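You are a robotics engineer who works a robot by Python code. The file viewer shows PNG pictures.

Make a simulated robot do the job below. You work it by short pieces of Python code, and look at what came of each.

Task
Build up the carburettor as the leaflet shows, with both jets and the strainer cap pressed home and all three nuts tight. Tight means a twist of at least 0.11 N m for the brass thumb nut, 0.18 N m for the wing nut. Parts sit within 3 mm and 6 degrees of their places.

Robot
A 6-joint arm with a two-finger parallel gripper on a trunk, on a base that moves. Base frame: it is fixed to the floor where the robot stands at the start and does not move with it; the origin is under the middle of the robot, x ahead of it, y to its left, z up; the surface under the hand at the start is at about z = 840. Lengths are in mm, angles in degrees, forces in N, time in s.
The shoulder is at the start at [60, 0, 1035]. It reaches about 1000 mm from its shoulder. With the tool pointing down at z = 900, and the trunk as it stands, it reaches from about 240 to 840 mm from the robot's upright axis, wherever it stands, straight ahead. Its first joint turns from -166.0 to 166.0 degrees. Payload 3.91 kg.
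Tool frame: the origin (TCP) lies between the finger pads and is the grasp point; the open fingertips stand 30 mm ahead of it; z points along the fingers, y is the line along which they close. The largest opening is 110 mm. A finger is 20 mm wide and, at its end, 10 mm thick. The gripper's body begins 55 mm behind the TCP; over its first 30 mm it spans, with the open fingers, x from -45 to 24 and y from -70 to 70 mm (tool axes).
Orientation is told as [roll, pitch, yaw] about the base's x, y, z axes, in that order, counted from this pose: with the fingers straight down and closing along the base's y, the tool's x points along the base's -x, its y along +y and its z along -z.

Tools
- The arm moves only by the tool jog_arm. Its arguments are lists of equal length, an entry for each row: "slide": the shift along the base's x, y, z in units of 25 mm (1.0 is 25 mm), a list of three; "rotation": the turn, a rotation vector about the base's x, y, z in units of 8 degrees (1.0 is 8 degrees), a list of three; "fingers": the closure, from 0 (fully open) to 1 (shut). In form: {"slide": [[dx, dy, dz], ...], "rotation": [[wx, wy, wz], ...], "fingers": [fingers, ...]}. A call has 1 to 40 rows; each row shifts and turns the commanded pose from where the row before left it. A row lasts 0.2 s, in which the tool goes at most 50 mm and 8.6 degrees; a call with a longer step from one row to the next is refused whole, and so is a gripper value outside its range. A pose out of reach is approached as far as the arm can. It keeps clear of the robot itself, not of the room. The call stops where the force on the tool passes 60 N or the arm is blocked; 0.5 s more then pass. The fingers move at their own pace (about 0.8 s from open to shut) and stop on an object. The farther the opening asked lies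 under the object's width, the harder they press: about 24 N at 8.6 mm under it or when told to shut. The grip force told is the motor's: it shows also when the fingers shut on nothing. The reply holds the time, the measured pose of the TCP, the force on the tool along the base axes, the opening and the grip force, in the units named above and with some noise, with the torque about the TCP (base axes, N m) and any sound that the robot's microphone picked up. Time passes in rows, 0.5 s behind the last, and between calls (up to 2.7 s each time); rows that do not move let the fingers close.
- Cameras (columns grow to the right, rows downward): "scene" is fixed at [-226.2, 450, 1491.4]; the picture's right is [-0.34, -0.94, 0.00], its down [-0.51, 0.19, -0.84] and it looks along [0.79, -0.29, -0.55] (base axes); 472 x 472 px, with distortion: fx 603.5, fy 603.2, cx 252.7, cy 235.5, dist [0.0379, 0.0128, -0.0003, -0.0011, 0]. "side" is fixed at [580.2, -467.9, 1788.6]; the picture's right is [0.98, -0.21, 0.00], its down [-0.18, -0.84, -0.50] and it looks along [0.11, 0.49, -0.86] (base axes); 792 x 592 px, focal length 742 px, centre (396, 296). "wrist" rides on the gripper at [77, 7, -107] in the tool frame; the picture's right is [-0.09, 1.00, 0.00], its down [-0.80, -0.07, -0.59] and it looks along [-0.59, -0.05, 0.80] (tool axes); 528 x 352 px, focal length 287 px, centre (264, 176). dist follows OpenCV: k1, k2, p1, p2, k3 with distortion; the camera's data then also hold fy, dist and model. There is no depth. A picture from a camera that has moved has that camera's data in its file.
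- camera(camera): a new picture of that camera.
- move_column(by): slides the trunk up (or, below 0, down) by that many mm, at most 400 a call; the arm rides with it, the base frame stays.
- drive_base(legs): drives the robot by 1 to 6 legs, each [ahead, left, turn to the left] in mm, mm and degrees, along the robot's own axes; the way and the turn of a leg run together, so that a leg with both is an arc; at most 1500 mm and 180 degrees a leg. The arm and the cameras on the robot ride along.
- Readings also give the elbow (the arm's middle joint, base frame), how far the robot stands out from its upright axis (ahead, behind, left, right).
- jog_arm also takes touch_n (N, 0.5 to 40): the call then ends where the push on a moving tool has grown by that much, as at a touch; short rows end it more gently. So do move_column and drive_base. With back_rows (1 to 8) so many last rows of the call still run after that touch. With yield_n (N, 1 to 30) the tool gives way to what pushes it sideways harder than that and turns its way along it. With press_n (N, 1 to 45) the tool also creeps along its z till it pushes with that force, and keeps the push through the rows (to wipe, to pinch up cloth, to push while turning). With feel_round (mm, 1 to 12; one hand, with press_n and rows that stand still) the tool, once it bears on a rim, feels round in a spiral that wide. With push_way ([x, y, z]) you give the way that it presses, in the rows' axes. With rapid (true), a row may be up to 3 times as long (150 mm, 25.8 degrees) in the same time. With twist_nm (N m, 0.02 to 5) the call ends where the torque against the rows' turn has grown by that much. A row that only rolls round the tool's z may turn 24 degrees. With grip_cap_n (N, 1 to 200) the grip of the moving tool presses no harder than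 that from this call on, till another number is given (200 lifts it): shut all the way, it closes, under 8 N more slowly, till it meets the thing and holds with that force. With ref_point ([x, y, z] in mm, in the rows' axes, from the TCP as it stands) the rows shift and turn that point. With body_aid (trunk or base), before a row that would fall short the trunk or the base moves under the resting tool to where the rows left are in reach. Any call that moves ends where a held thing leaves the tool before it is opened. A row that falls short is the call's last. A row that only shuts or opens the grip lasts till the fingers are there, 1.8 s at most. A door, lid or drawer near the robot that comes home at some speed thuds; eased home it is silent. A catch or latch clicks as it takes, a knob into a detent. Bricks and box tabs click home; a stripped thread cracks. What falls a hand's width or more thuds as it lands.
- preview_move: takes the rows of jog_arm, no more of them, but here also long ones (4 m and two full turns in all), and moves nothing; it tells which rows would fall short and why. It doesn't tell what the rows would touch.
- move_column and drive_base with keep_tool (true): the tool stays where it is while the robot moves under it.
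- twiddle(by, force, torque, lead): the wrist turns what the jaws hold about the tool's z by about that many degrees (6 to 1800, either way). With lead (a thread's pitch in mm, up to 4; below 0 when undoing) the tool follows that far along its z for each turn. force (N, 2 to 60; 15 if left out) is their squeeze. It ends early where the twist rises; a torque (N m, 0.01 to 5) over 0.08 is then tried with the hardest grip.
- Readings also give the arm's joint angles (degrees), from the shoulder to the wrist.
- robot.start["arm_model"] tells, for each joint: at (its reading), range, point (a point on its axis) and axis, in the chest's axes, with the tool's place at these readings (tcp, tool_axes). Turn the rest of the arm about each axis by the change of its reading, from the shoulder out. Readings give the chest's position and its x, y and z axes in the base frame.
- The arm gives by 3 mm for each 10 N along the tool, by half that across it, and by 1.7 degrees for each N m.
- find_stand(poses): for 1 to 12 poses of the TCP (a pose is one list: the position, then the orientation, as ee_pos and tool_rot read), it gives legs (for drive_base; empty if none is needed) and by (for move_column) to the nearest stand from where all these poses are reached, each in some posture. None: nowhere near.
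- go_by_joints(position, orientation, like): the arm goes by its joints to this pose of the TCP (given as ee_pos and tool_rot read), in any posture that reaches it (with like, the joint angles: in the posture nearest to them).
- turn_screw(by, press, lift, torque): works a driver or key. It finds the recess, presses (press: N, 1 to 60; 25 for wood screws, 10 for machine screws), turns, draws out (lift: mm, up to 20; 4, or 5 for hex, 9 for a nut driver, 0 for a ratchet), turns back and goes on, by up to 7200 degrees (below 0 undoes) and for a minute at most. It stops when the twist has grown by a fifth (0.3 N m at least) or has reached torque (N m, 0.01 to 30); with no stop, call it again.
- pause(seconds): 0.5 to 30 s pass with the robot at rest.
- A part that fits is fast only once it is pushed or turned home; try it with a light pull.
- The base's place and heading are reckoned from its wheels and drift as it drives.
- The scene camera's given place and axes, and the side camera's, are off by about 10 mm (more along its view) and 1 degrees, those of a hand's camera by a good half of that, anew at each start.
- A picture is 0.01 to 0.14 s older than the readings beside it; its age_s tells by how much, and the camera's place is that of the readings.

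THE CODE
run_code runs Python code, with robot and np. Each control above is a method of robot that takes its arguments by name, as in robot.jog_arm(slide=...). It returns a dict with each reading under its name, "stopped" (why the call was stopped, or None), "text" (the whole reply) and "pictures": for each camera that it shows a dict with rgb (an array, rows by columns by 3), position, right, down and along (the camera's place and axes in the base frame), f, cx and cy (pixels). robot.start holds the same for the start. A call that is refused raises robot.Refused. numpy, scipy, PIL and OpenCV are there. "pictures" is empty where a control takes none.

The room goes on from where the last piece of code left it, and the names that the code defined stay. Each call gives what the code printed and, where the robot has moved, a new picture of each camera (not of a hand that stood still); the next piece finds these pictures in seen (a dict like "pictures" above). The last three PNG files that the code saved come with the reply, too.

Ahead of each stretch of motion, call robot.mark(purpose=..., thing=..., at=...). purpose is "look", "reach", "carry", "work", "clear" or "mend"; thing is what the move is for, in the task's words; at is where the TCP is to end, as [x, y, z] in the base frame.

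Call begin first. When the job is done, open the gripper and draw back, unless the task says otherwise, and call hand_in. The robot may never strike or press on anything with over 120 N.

Request:
begin()

```text
The code runs in /workdir/runs/start0.
clock: 0.0
ee_pos: [395.3, 298.0, 1153.1]
tool_rot: [-0.2, 0.0, 0.1]
contact_force: [-0.1, -0.5, 0.3]
torque: [-0.01, -0.01, 0.01]
finger_gap: 109.6
finger_force: 0.1
joint angles: [-49.9, 19.1, 0.0, 78.8, 0.0, 82.1, 49.9]
elbow: [120.9, 69.8, 1457.8]
trunk travel left (down, up): [-450.0, 90.0]
robot x, y, heading: [-0.2, 0.6, 0.0]
stands out: [446.0, 280.0, 390.0, 280.0]
chest position: [1.5, 1.7, 1035.6]
chest axes: [[1.0, 0.0, -0.0004], [0.0, 1.0, -0.0009], [0.0004, 0.0009, 1.0]]
at 0 s; pictures: scene, wrist, side
```

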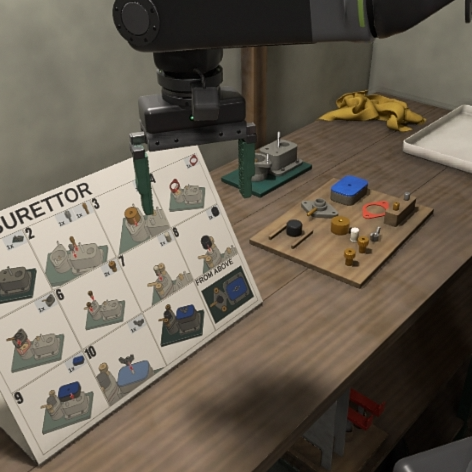

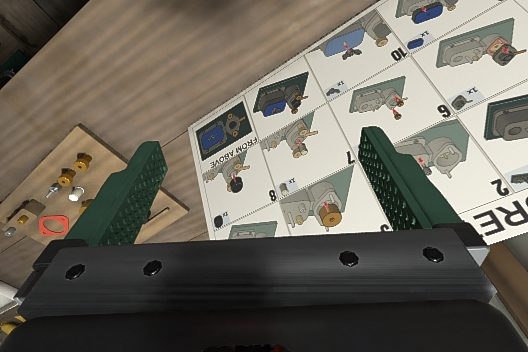

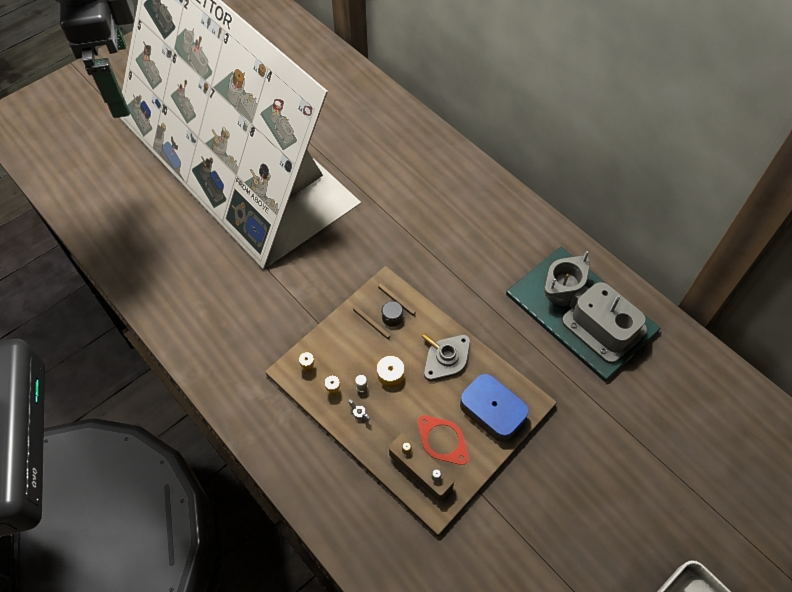

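```python
from PIL import Image
import cv2, pprint
st=robot.start
print({k:v for k,v in st.items() if k not in('pictures','text')})
for k,p in st['pictures'].items():
    print(k,{a:b for a,b in p.items() if a!='rgb'}, p['rgb'].shape)
def save(rgb,name,box=None,s=3):
    if box is not None:
        rgb=rgb[box[1]:box[3],box[0]:box[2]]
    Image.fromarray(cv2.resize(rgb,None,fx=s,fy=s,interpolation=cv2.INTER_CUBIC)).save(name)
P=st['pictures']
save(P['scene']['rgb'],'a.png',(0,130,280,472),4)
save(P['wrist']['rgb'][::-1,::-1].copy(),'b.png',(0,100,350,352),4)
save(P['side']['rgb'],'c.png',(250,230,680,550),3)
```

```text
{'stopped': None, 'clock': 0.0, 'ee_pos': [395.3, 298.0, 1153.1], 'tool_rot': [-0.2, 0.0, 0.1], 'contact_force': [-0.1, -0.5, 0.3], 'torque': [-0.01, -0.01, 0.01], 'finger_gap': 109.6, 'finger_force': 0.1, 'joint angles': [-49.9, 19.1, 0.0, 78.8, 0.0, 82.1, 49.9], 'elbow': [120.9, 69.8, 1457.8], 'trunk travel left (down, up)': [-450.0, 90.0], 'robot x, y, heading': [-0.2, 0.6, 0.0], 'stands out': [446.0, 280.0, 390.0, 280.0], 'chest position': [1.5, 1.7, 1035.6], 'chest axes': [[1.0, 0.0, -0.0004], [0.0, 1.0, -0.0009], [0.0004, 0.0009, 1.0]], 'arm_model': {'at': [-49.89, 19.1, 0.0, 78.85, 0.0, 82.05, 49.89], 'range': [[-164.0, 164.0], [-84.0, 118.0], [0.0, 0.0], [2.0, 152.0], [-164.0, 164.0], [-115.0, 115.0], [-172.0, 172.0]], 'point': [[59.7, -0.8, -179.9], [59.6, -0.9, 0.1], [86.8, 31.2, 122.1], [119.7, 70.1, 422.9], [188.7, 152.2, 357.6], [394.7, 295.7, 323.9], [394.8, 295.7, 253.9]], 'axis': [[0.0004, 0.0009, -1.0], [-0.7648, 0.6443, 0.0003], [0.0, 0.0, 0.0], [-0.7648, 0.6443, 0.0003], [0.6381, 0.7576, -0.1374], [-0.7648, 0.6443, 0.0003], [0.0004, 0.0009, -1.0]], 'slides': [False, False, False, False, False, False, False], 'tcp': [394.8, 295.9, 118.9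], 'tool_axes': [[-1.0, -0.0001, -0.0004], [-0.0001, 1.0, 0.0009], [0.0004, 0.0009, -1.0]]}}
scene {'position': array([-226.2,  450. , 1491.4]), 'right': array([-0.3401, -0.9404,  0.    ]), 'down': array([-0.5128,  0.1855, -0.8382]), 'along': array([ 0.7882, -0.2851, -0.5454]), 'f': 603.5, 'cx': 252.7, 'cy': 235.5, 'fy': 603.2, 'dist': array([ 0.0379,  0.0128, -0.0003, -0.0011,  0.    ]), 'model': 'radial', 'age_s': 0.077} (472, 472, 3)
wrist {'position': array([ 318.3,  305.5, 1258.2]), 'right': array([ 0.0877,  0.9961, -0.001 ]), 'down': array([ 0.8018, -0.07  ,  0.5936]), 'along': array([ 0.5912, -0.0528, -0.8048]), 'f': 286.8, 'cx': 264.0, 'cy': 176.0, 'age_s': 0.04} (352, 528, 3)
side {'position': array([ 580.2, -467.9, 1788.6]), 'right': array([ 0.9771, -0.2128,  0.    ]), 'down': array([-0.1838, -0.8438, -0.5042]), 'along': array([ 0.1073,  0.4926, -0.8636]), 'f': 741.7, 'cx': 396.0, 'cy': 296.0, 'age_s': 0.066} (592, 792, 3)
at 0 s; pictures: a.png, b.png, c.png
```

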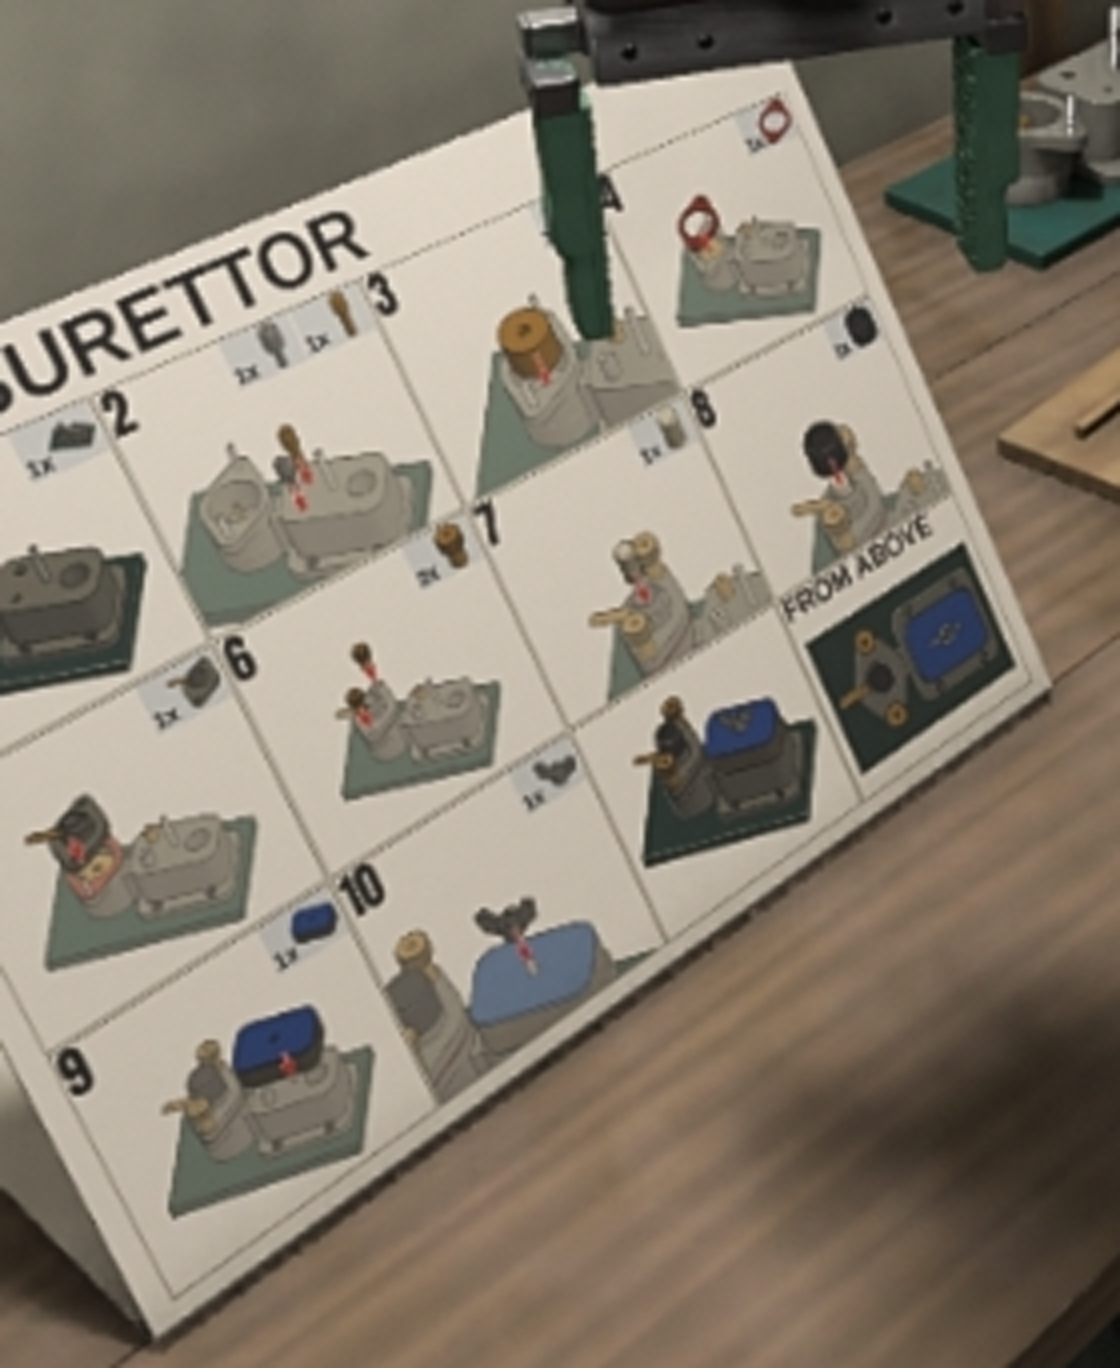

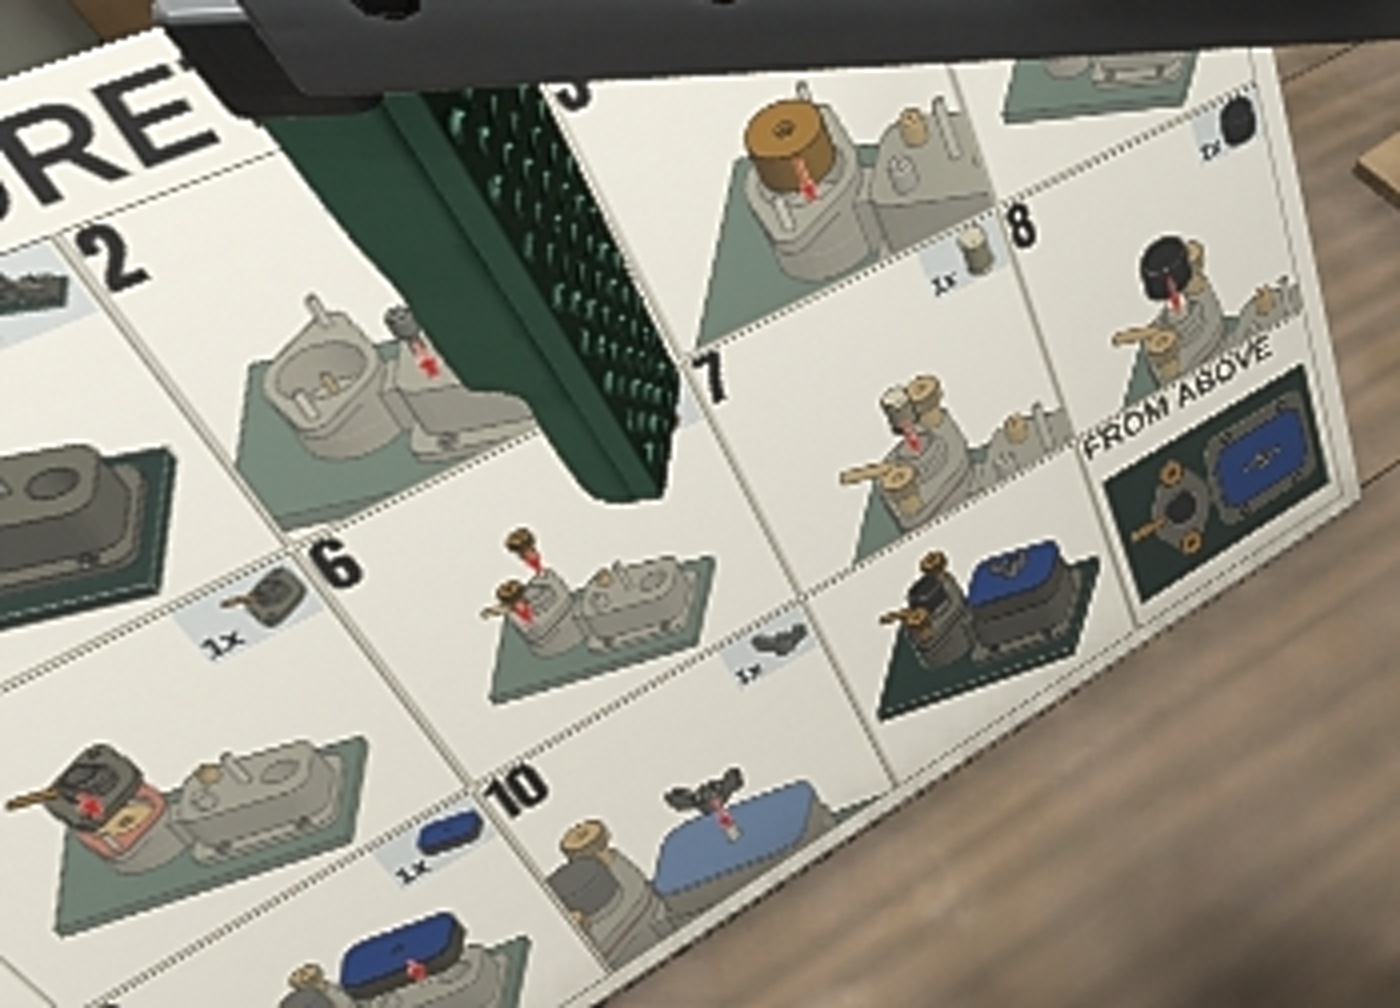

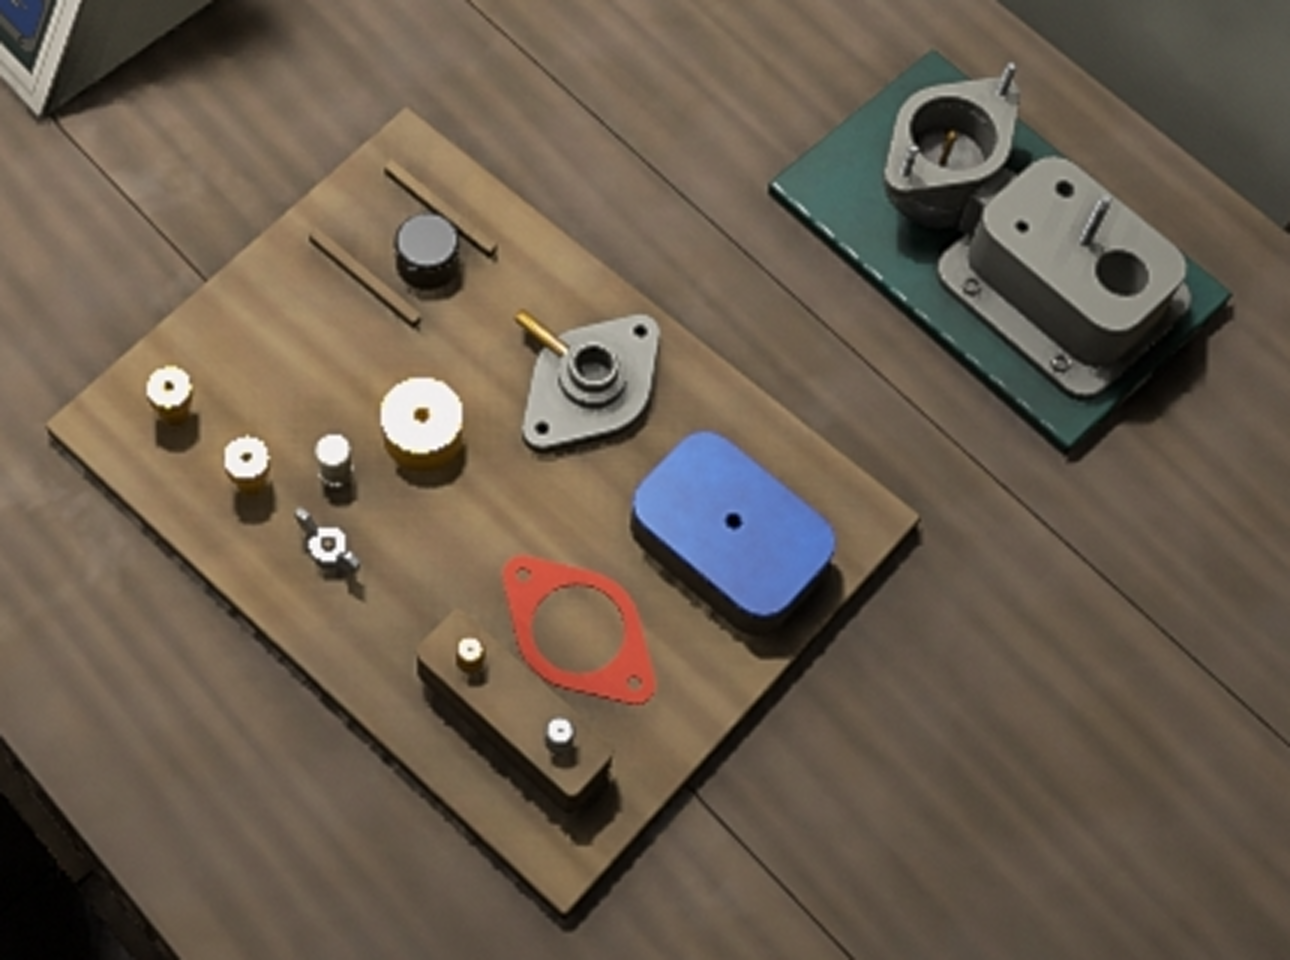

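```python
def grab(cam,n=6):
    ims=[];
    for i in range(n):
        r=robot.camera(camera=cam); p=r['pictures'][cam]; ims.append(p['rgb'].astype(np.float32))
    p=dict(p); p['rgb']=np.clip(np.mean(ims,0)+.5,0,255).astype(np.uint8); p['ee']=r.get('ee_pos'); p['rot']=r.get('tool_rot')
    return p
S0=grab('scene',8); D0=grab('side',8); W0=grab('wrist',8)
print({a:b for a,b in W0.items() if a!='rgb'})
def save(rgb,name,box=None,s=3):
    if box is not None:
        rgb=rgb[max(box[1],0):box[3],max(box[0],0):box[2]]
    Image.fromarray(cv2.resize(rgb,None,fx=s,fy=s,interpolation=cv2.INTER_LANCZOS4)).save(name)
save(S0['rgb'],'a.png',(215,120,445,300),6)
save(D0['rgb'],'b.png',(495,235,670,390),7)
save(D0['rgb'],'c.png',(260,260,565,540),4)
```

```text
{'position': array([ 318.3,  305.5, 1258.2]), 'right': array([ 0.0877,  0.9961, -0.001 ]), 'down': array([ 0.8018, -0.07  ,  0.5936]), 'along': array([ 0.5912, -0.0528, -0.8048]), 'f': 286.8, 'cx': 264.0, 'cy': 176.0, 'age_s': 0.04, 'ee': None, 'rot': None}
at 0 s; pictures: a.png, b.png, c.png
```

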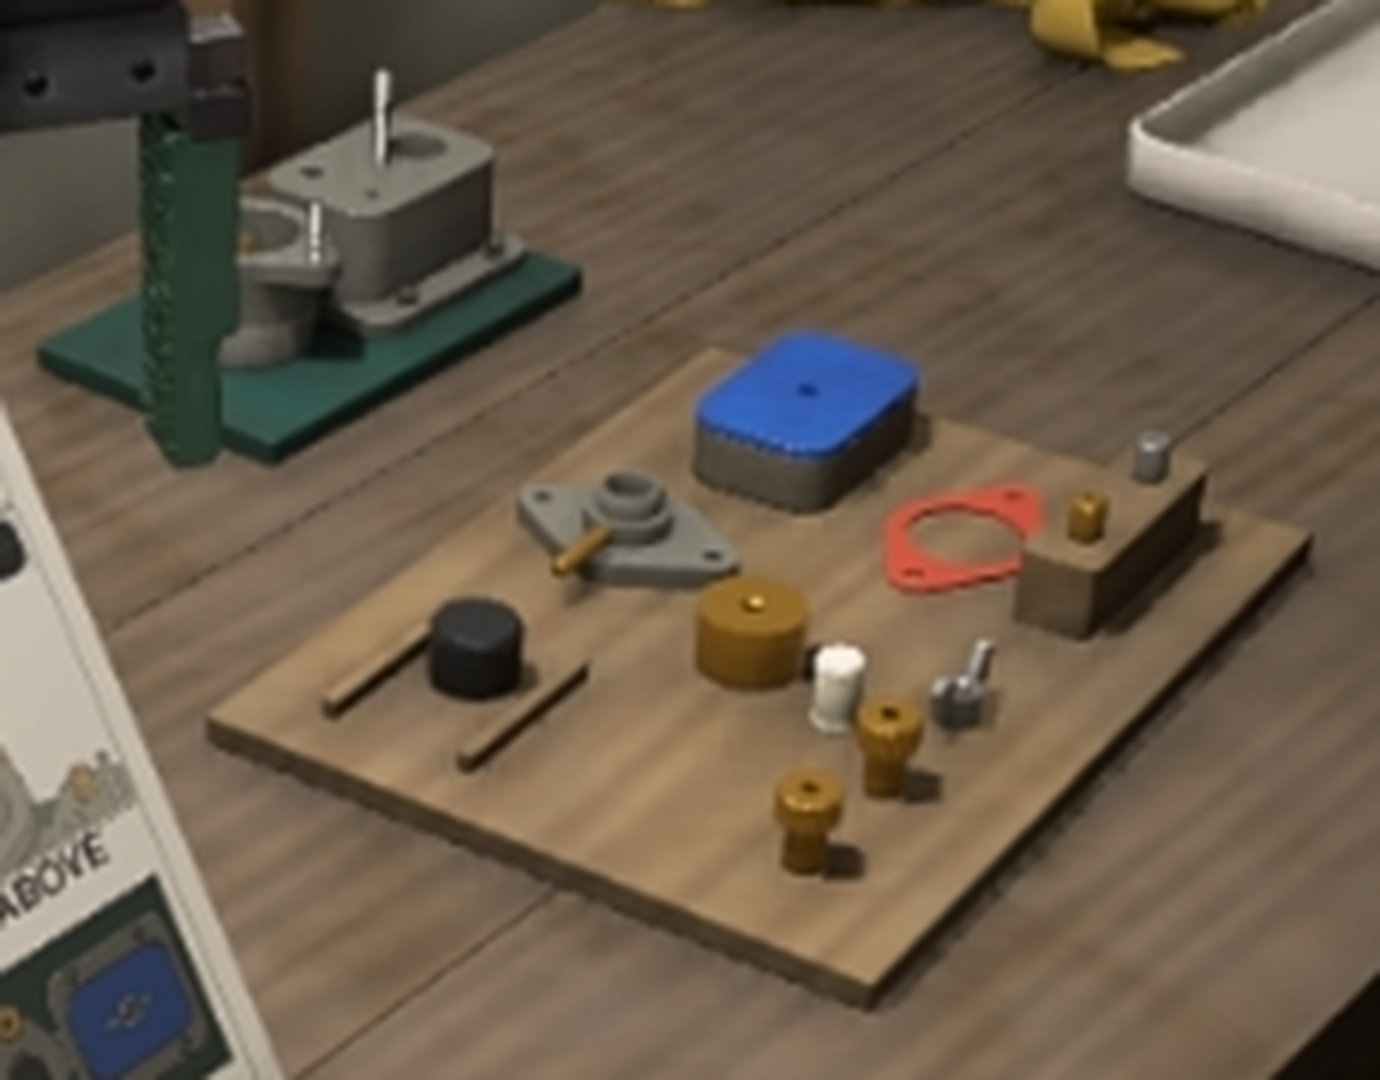

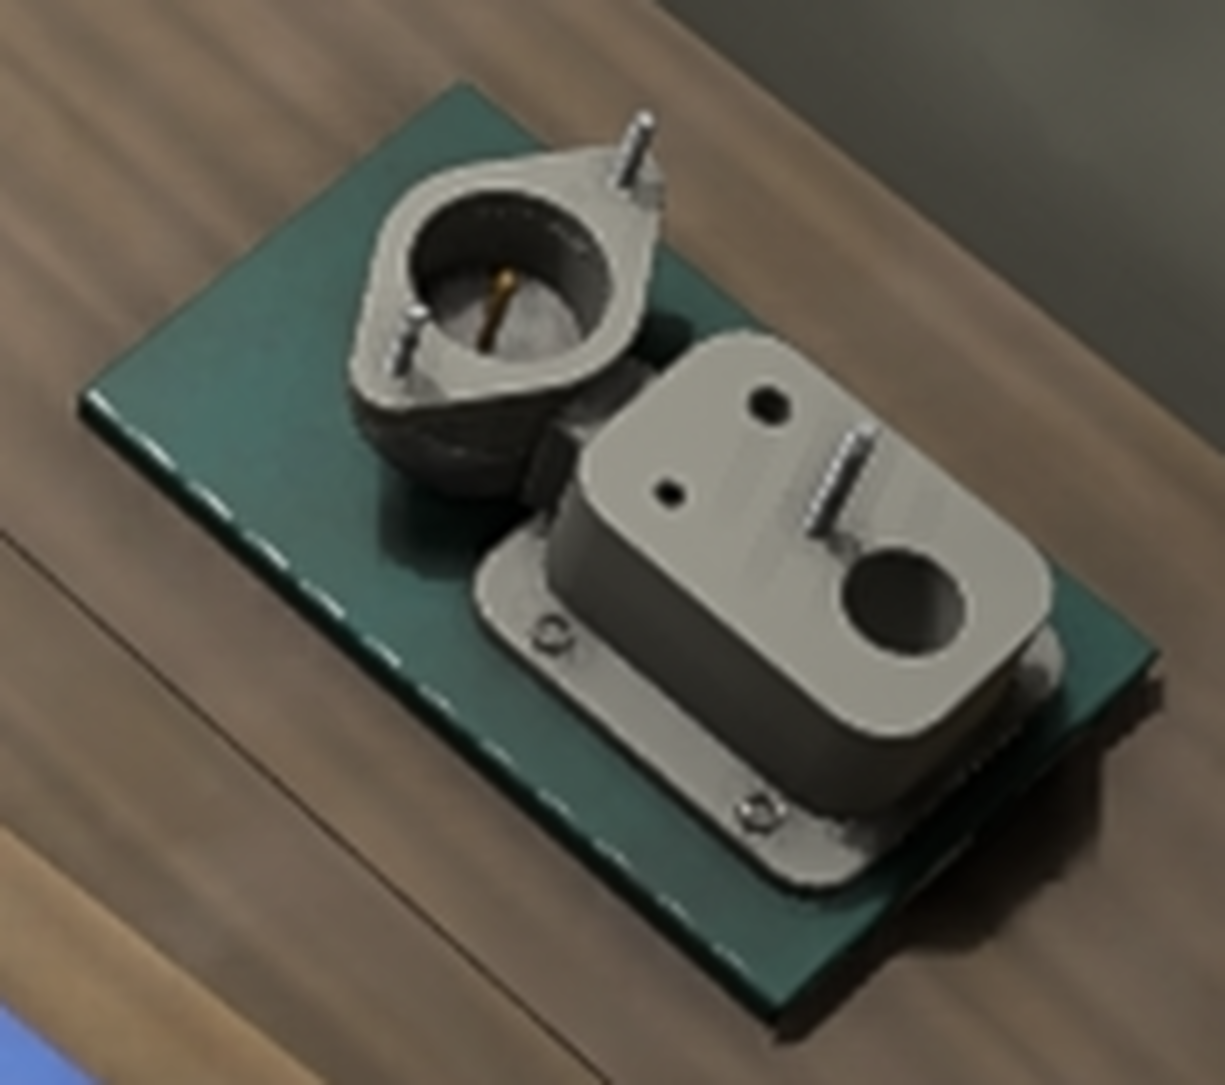

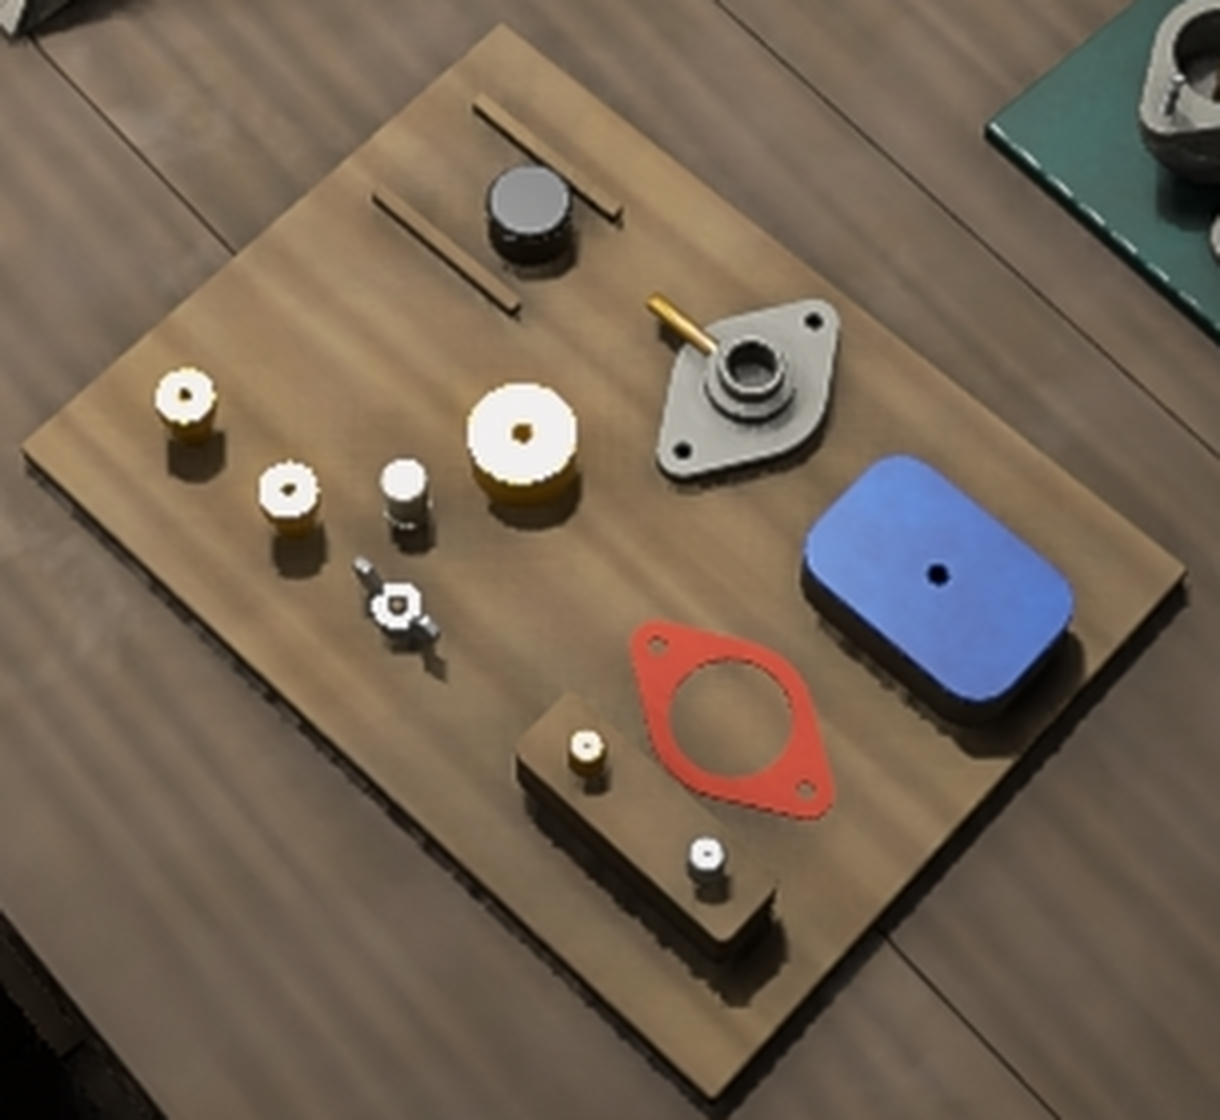

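```python
def ray(p,u,v):
    fy=p.get('fy',p['f'])
    if p.get('dist') is not None:
        K=np.array([[p['f'],0,p['cx']],[0,fy,p['cy']],[0,0,1.]])
        x,y=cv2.undistortPoints(np.array([[[u,v]]],float),K,np.array(p['dist'],float))[0,0]
    else:
        x=(u-p['cx'])/p['f']; y=(v-p['cy'])/fy
    d=np.array(p['along'])+x*np.array(p['right'])+y*np.array(p['down'])
    return np.array(p['position'],float),d/np.linalg.norm(d)
def proj(p,X):
    X=np.atleast_2d(np.array(X,float))-np.array(p['position'])
    z=X@np.array(p['along']); x=X@np.array(p['right'])/z; y=X@np.array(p['down'])/z
    if p.get('dist') is not None:
        k1,k2,p1,p2,k3=p['dist']; r2=x*x+y*y; rad=1+k1*r2+k2*r2**2+k3*r2**3
        x,y=x*rad+2*p1*x*y+p2*(r2+2*x*x), y*rad+p1*(r2+2*y*y)+2*p2*x*y
    return np.stack([p['cx']+p['f']*x,p['cy']+p.get('fy',p['f'])*y],1)
def tri(obs):
    A=np.zeros((3,3));b=np.zeros(3);R=[]
    for p,u,v in obs:
        o,d=ray(p,u,v);M=np.eye(3)-np.outer(d,d);A+=M;b+=M@o;R.append((o,M))
    X=np.linalg.solve(A,b)
    return X,[np.linalg.norm(M@(X-o)) for o,M in R]
def onz(p,u,v,z):
    o,d=ray(p,u,v);return o+d*(z-o[2])/d[2]
# zoomed coords -> continuous pixel coords (edge-origin)
sa=lambda x,y:(215+x/6,120+y/6)
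sb=lambda x,y:(495+x/7,235+y/7)
sc=lambda x,y:(260+x/4,260+y/4)
FP={
'tray_c1':(sa(207,718),sc(502,24)),
'tray_c2':(sa(873,985),sc(23,451)),
'tray_c3':(sa(1311,534),sc(712,1098)),
'tray_c4':(sa(715,347),sc(1186,568)),
'nutA':(sa(809,789),sc(185,394)),
'nutB':(sa(889,713),sc(288,489)),
'strainer':(sa(839,657),sc(404,479)),
'float':(sa(753,602),sc(522,432)),
'cap':(sa(476,618),sc(530,199)),
'lidtop':(sa(631,484),sc(751,362)),
'lidh1':(sa(542,497),sc(814,320)),
'lidh2':(sa(712,555),sc(683,450)),
'filter':(sa(807,390),sc(938,574)),
'gask1':(sa(912,573),sc(657,643)),
'gask2':(sa(1015,496),sc(806,790)),
'jetB':(sa(1087,499),sc(587,746)),
'jetS':(sa(1152,440),sc(707,854)),
'studtop':(sa(383,71),sb(864,430)),
'holeBig':(sa(313,173),sb(769,405)),
'holeSm':(sa(372,193),sb(669,492)),
'venturi':(sa(415,146),sb(903,601)),
'studNtop':(sa(316,205),sb(416,313)),
'pl1':(sa(271,443),sb(83,398)),
'pl2':(sa(38,349),sb(463,80)),
'pl3':(sa(581,268),sb(778,1008)),
}
T0={}
for k,(a,b) in FP.items():
    X,e=tri([(S0,*a),(D0,*b)]);T0[k]=X;print(k,X.round(1),np.round(e,1))
```

```text
tray_c1 [693.  123.9 847. ] [0.2 0.2]
tray_c2 [495.1 -11.5 846.2] [1. 1.]
tray_c3 [ 674.1 -277.   846.7] [1.7 1.7]
tray_c4 [ 871.7 -143.   848.3] [3.2 3.2]
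nutA [553.7 -17.5 876.4] [0.1 0.1]
nutB [581.8 -59.7 876.8] [0. 0.]
strainer [620.3 -63.  873.5] [0.1 0.1]
float [662.6 -54.  871.7] [0.4 0.4]
cap [684.5  34.4 871.2] [0. 0.]
lidtop [743.6 -47.2 874.4] [1.5 1.5]
lidh1 [772.5 -27.9 857.3] [1.2 1.2]
lidh2 [716.  -66.3 857.3] [0.9 0.9]
filter [ 784.3 -135.5  874.3] [1.8 1.8]
gask1 [ 691.7 -130.1  850.9] [1.1 1.1]
gask2 [ 726.9 -189.8  850.8] [1.8 1.8]
jetB [ 657.9 -172.4  889.9] [0.9 0.9]
jetS [ 686.1 -214.2  889.8] [1.4 1.4]
studtop [974.3 -46.3 933.8] [2.4 2.4]
holeBig [975.4 -18.1 895.4] [2.8 2.8]
holeSm [949.2 -32.6 895.8] [2.4 2.4]
venturi [985.7 -65.3 894.8] [2.6 2.6]
studNtop [906.3   6.9 916. ] [2. 2.]
pl1 [858.1  40.9 846.8] [0.6 0.6]
pl2 [961.1  99.2 846.4] [2.5 2.5]
pl3 [ 950.5 -124.   847.6] [2. 2.]
at 0 s; pictures: none, as the robot has not moved
```

```python
for uv in [(0,160),(40,215),(130,328),(255,488),(341,592)]:
    print(uv,onz(D0,*uv,840).round(0))
for uv in [(472,300),(360,375),(300,425),(256,470)]:
    print('s',uv,onz(S0,*uv,840).round(0))
save(D0['rgb'],'a.png',None,2)
save(S0['rgb'],'b.png',None,3)
# leaflet corners
for nm,a,b in [('br',(262.5,303),(263,268)),('tr',(197.5,145.5),(327,92))]:
    print(nm,tri([(S0,*a),(D0,*b)]))
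```

```text
(0, 160) [112. 468. 840.]
(40, 215) [179. 338. 840.]
(130, 328) [311. 103. 840.]
(255, 488) [ 460. -168.  840.]
(341, 592) [ 546. -315.  840.]
s (472, 300) [ 400. -172.  840.]
s (360, 375) [311.  89. 840.]
s (300, 425) [259. 208. 840.]
s (256, 470) [214. 286. 840.]
br (array([512.15095875, 164.67624694, 840.04859567]), [np.float64(0.7330455290749622), np.float64(0.7330455290750283)])
tr (array([ 640.11162332,  236.6232327 , 1092.05839679]), [np.float64(8.495644801177047), np.float64(8.495644801176596)])
at 0 s; pictures: a.png, b.png
```

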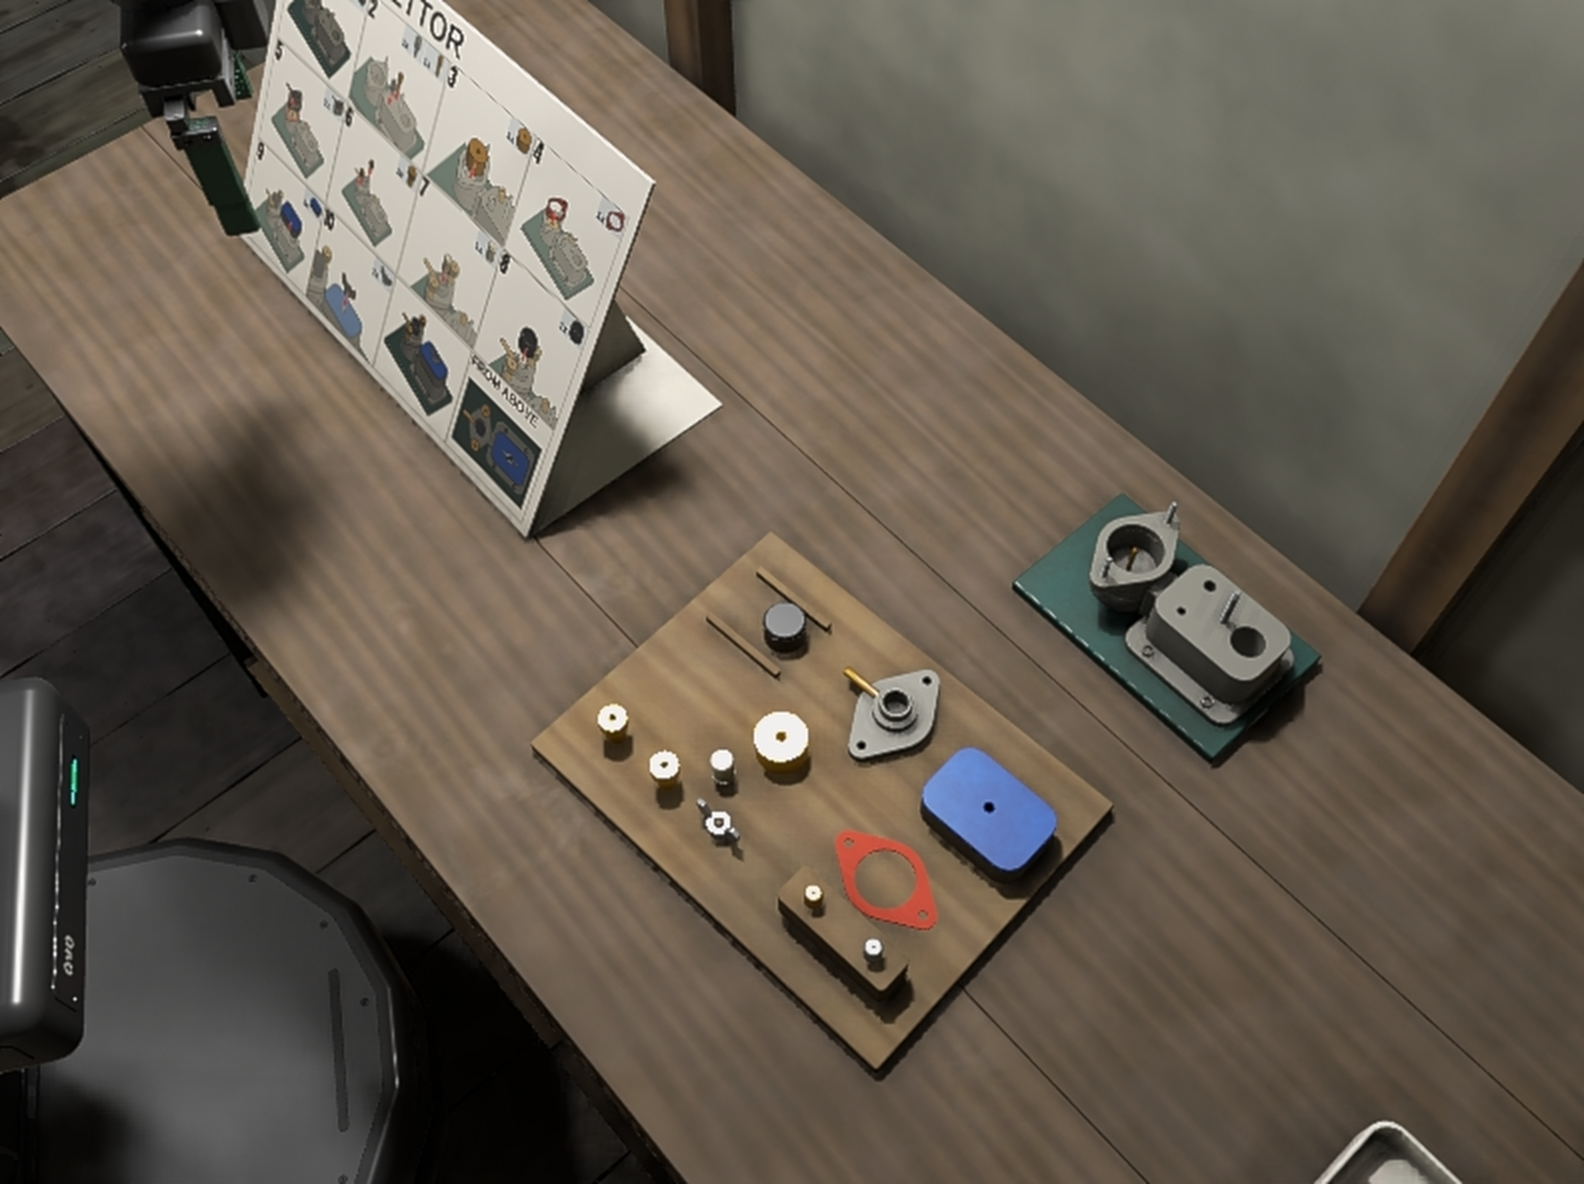

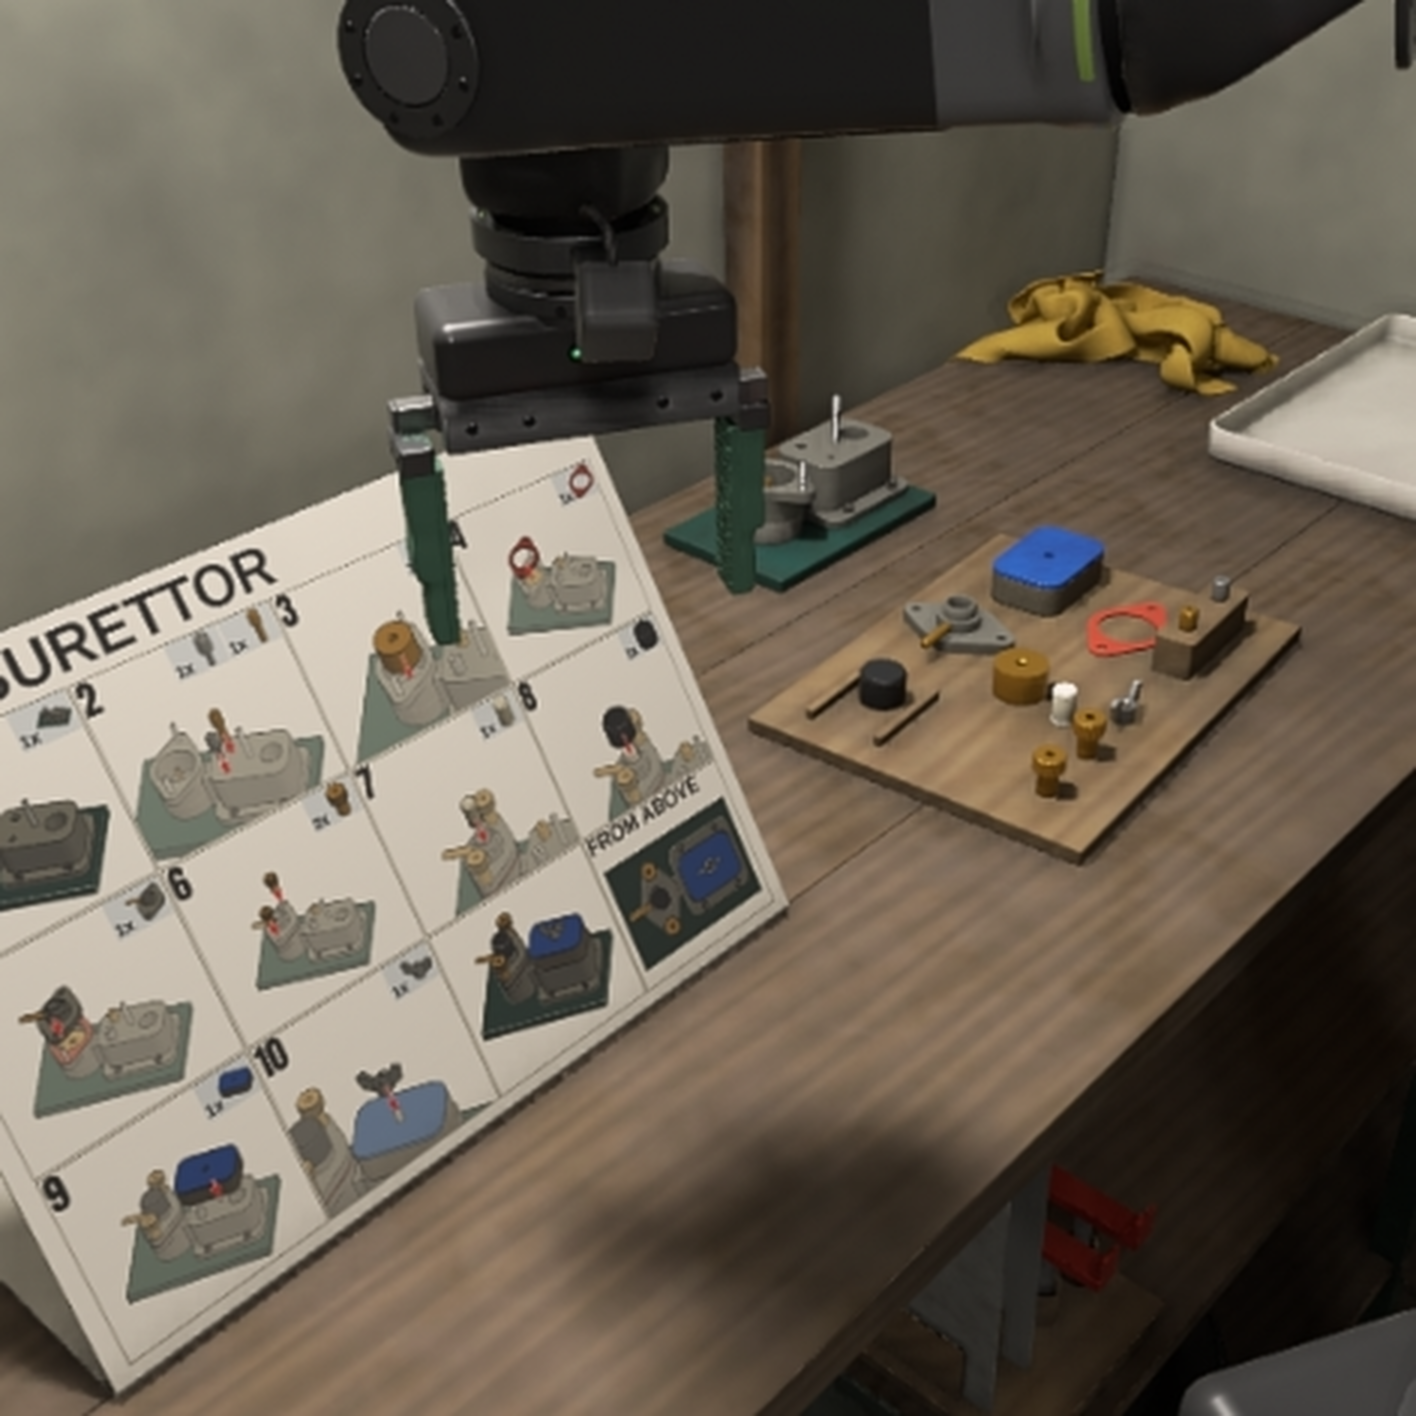

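```python
g=lambda im,ga=0.45:(255*(im/255.)**ga).astype(np.uint8)
save(g(S0['rgb']),'a.png',(240,260,472,472),5)
save(g(D0['rgb']),'b.png',(0,200,380,592),3)
print(onz(D0,586,256,916),onz(D0,585,262,895), onz(D0,552.5,288,895))
poses=[[965,45,950,0,0,30],[906,7,950,0,0,30],[974,-46,970,0,0,30],[554,-17,890,0,0,30],[686,-214,900,0,0,30],[784,-135,880,0,0,30]]
r=robot.find_stand(poses=poses);print(r)
```

```text
[963.6168049   36.61887368 916.        ] [967.95724251  39.30111296 895.        ] [908.67908249   7.76392273 895.        ]
{'stopped': None, 'text': 'legs: None\nby: None', 'legs': None, 'by': None, 'pictures': {}}
at 0 s; pictures: scene, wrist, side, a.png, b.png
```

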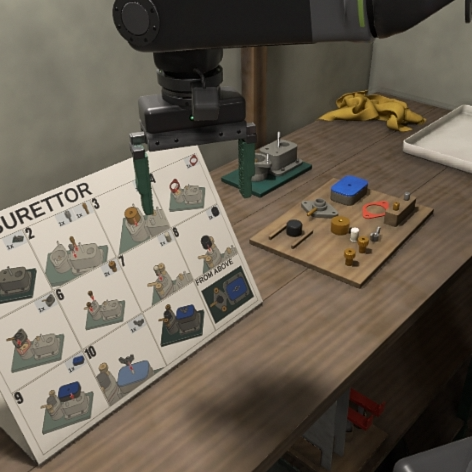

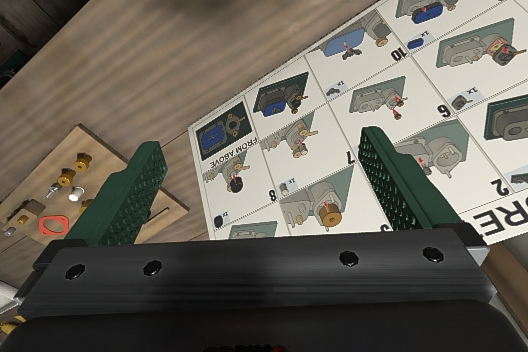

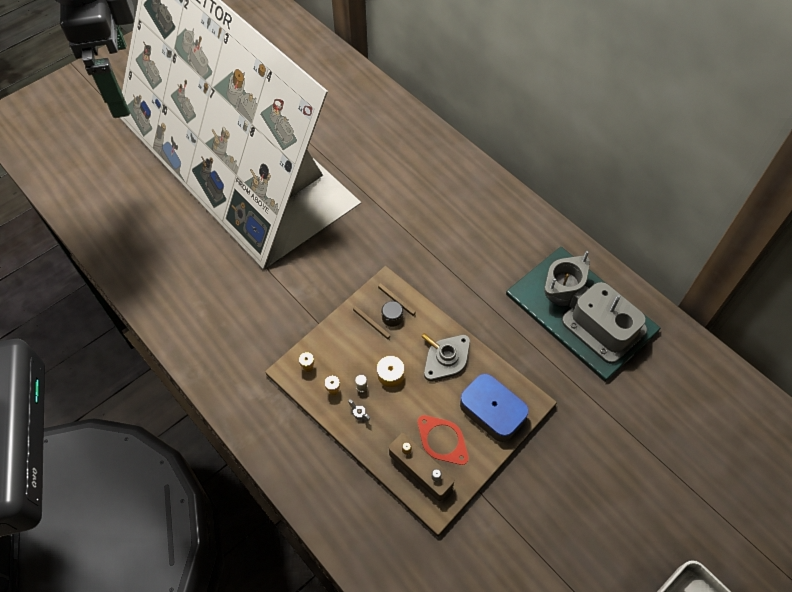

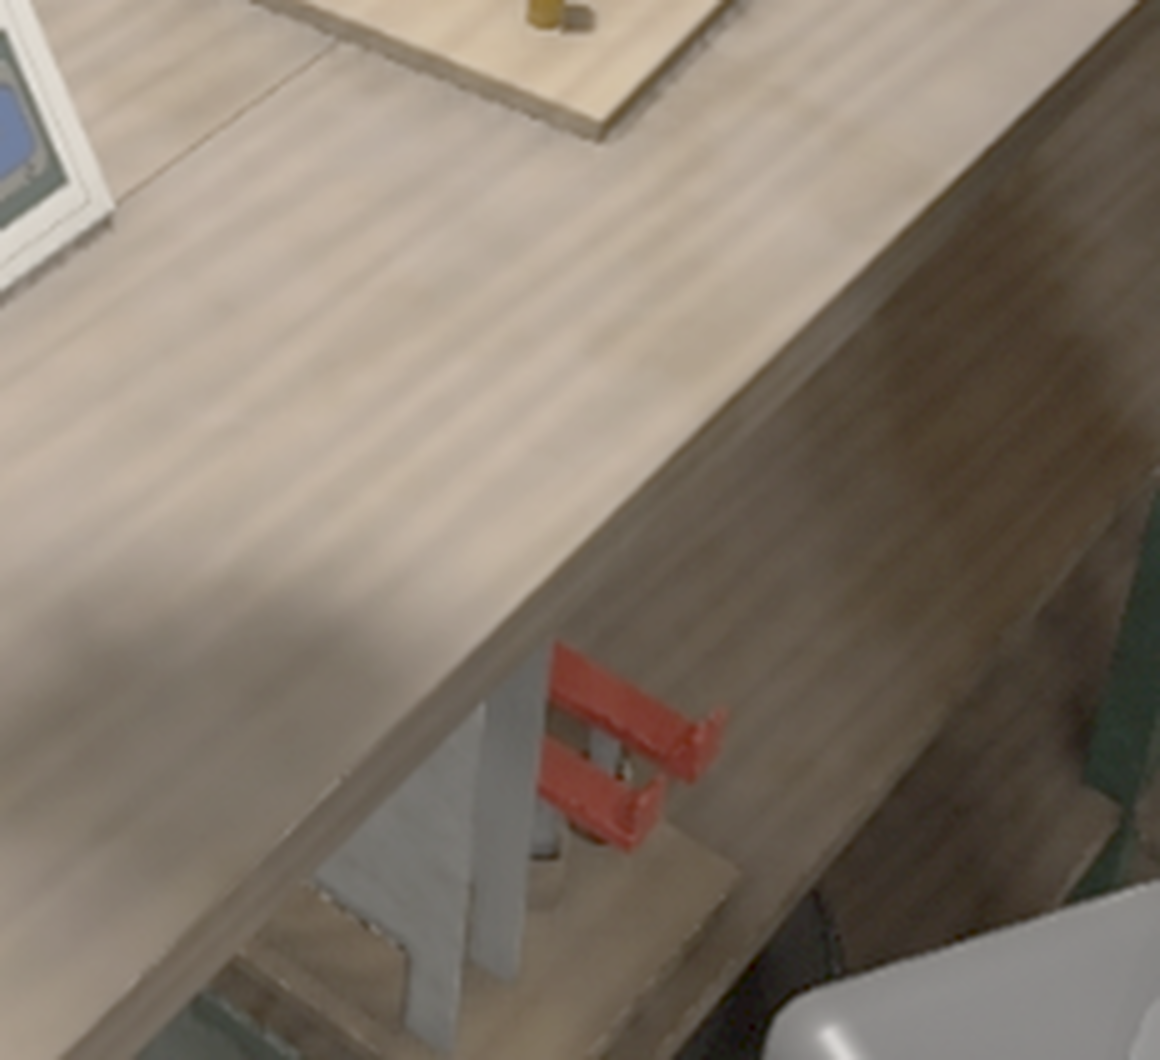

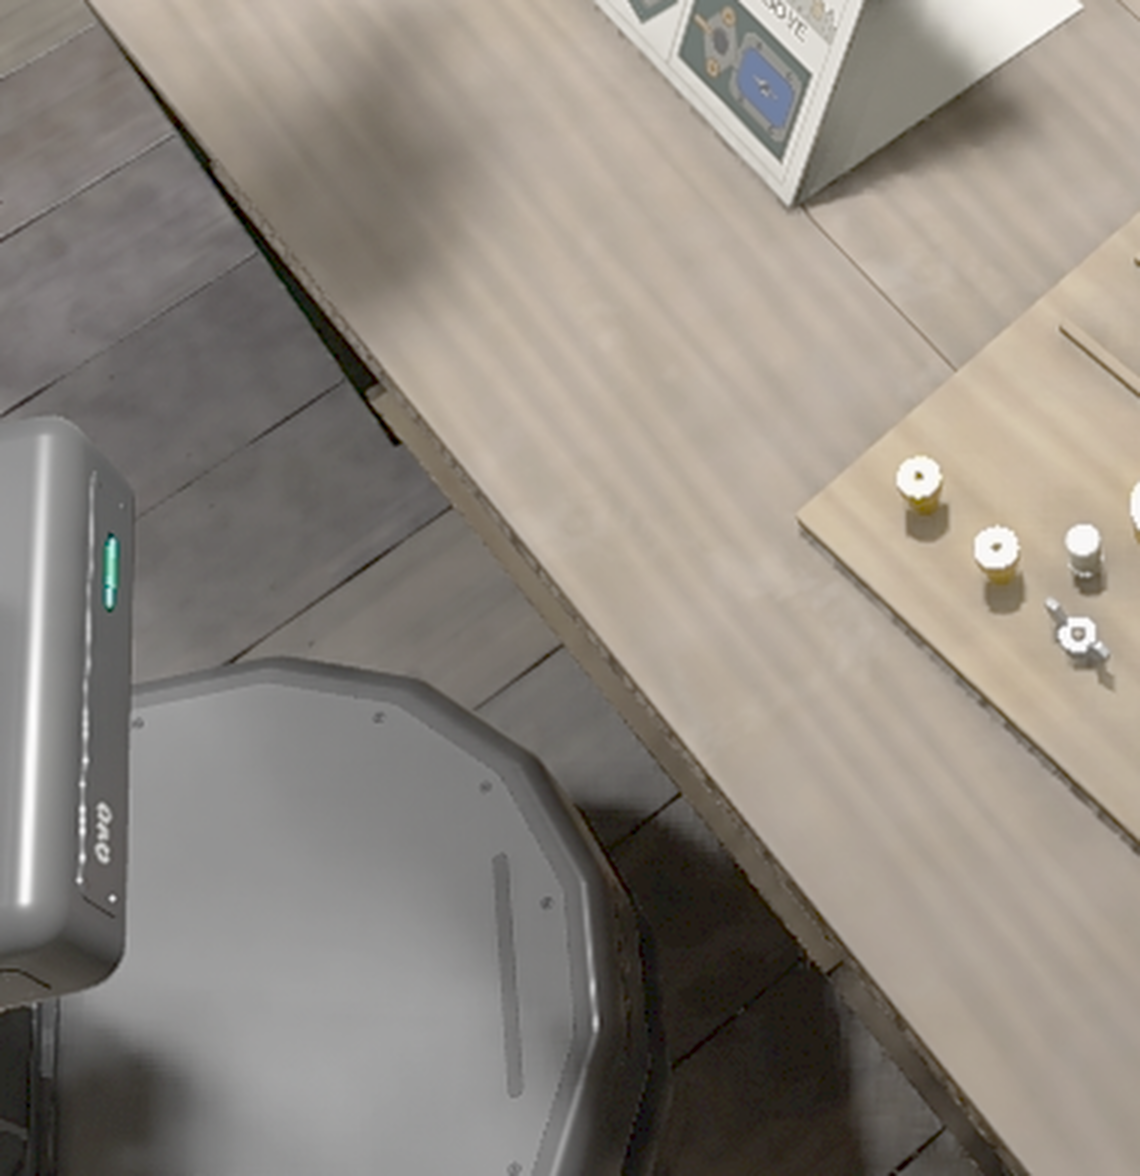

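```python
def plane(p,a,b):
    o,d1=ray(p,*a);_,d2=ray(p,*b);n=np.cross(d1,d2);n/=np.linalg.norm(n);return n,n@o
def line2(pa,pb):
    (n1,c1),(n2,c2)=pa,pb
    d=np.cross(n1,n2);d/=np.linalg.norm(d)
    X=np.linalg.solve(np.array([n1,n2,d]),[c1,c2,0]);return X.round(0),d.round(3)
print('shelf',line2(plane(S0,(374,472),(472,354)),plane(D0,(124,333),(333,592))))
print('bench',line2(plane(S0,(252,472),(469,260)),plane(D0,(30,200),(342,592))))
for nm,poses in [('far',[[965,45,950,0,0,30]]),('near',[[906,7,950,0,0,30]]),('stud',[[974,-46,970,0,0,30]]),('carb',[[965,45,950,0,0,30],[906,7,950,0,0,30],[974,-46,970,0,0,30]]),('tray',[[554,-17,890,0,0,30],[686,-214,900,0,0,30],[784,-135,880,0,0,30]])]:
    r=robot.find_stand(poses=poses);print(nm,r['legs'],r['by'])
```

```text
shelf (array([304., 123., 477.]), array([-0.498,  0.862,  0.094]))
bench (array([296., 133., 845.]), array([-0.489,  0.872,  0.034]))
far None None
near [[150.0, -225.0, 0.0]] 0.0
stud None None
carb None None
tray [[75.0, -75.0, 0.0]] 0.0
at 0 s; pictures: scene, wrist, side
```

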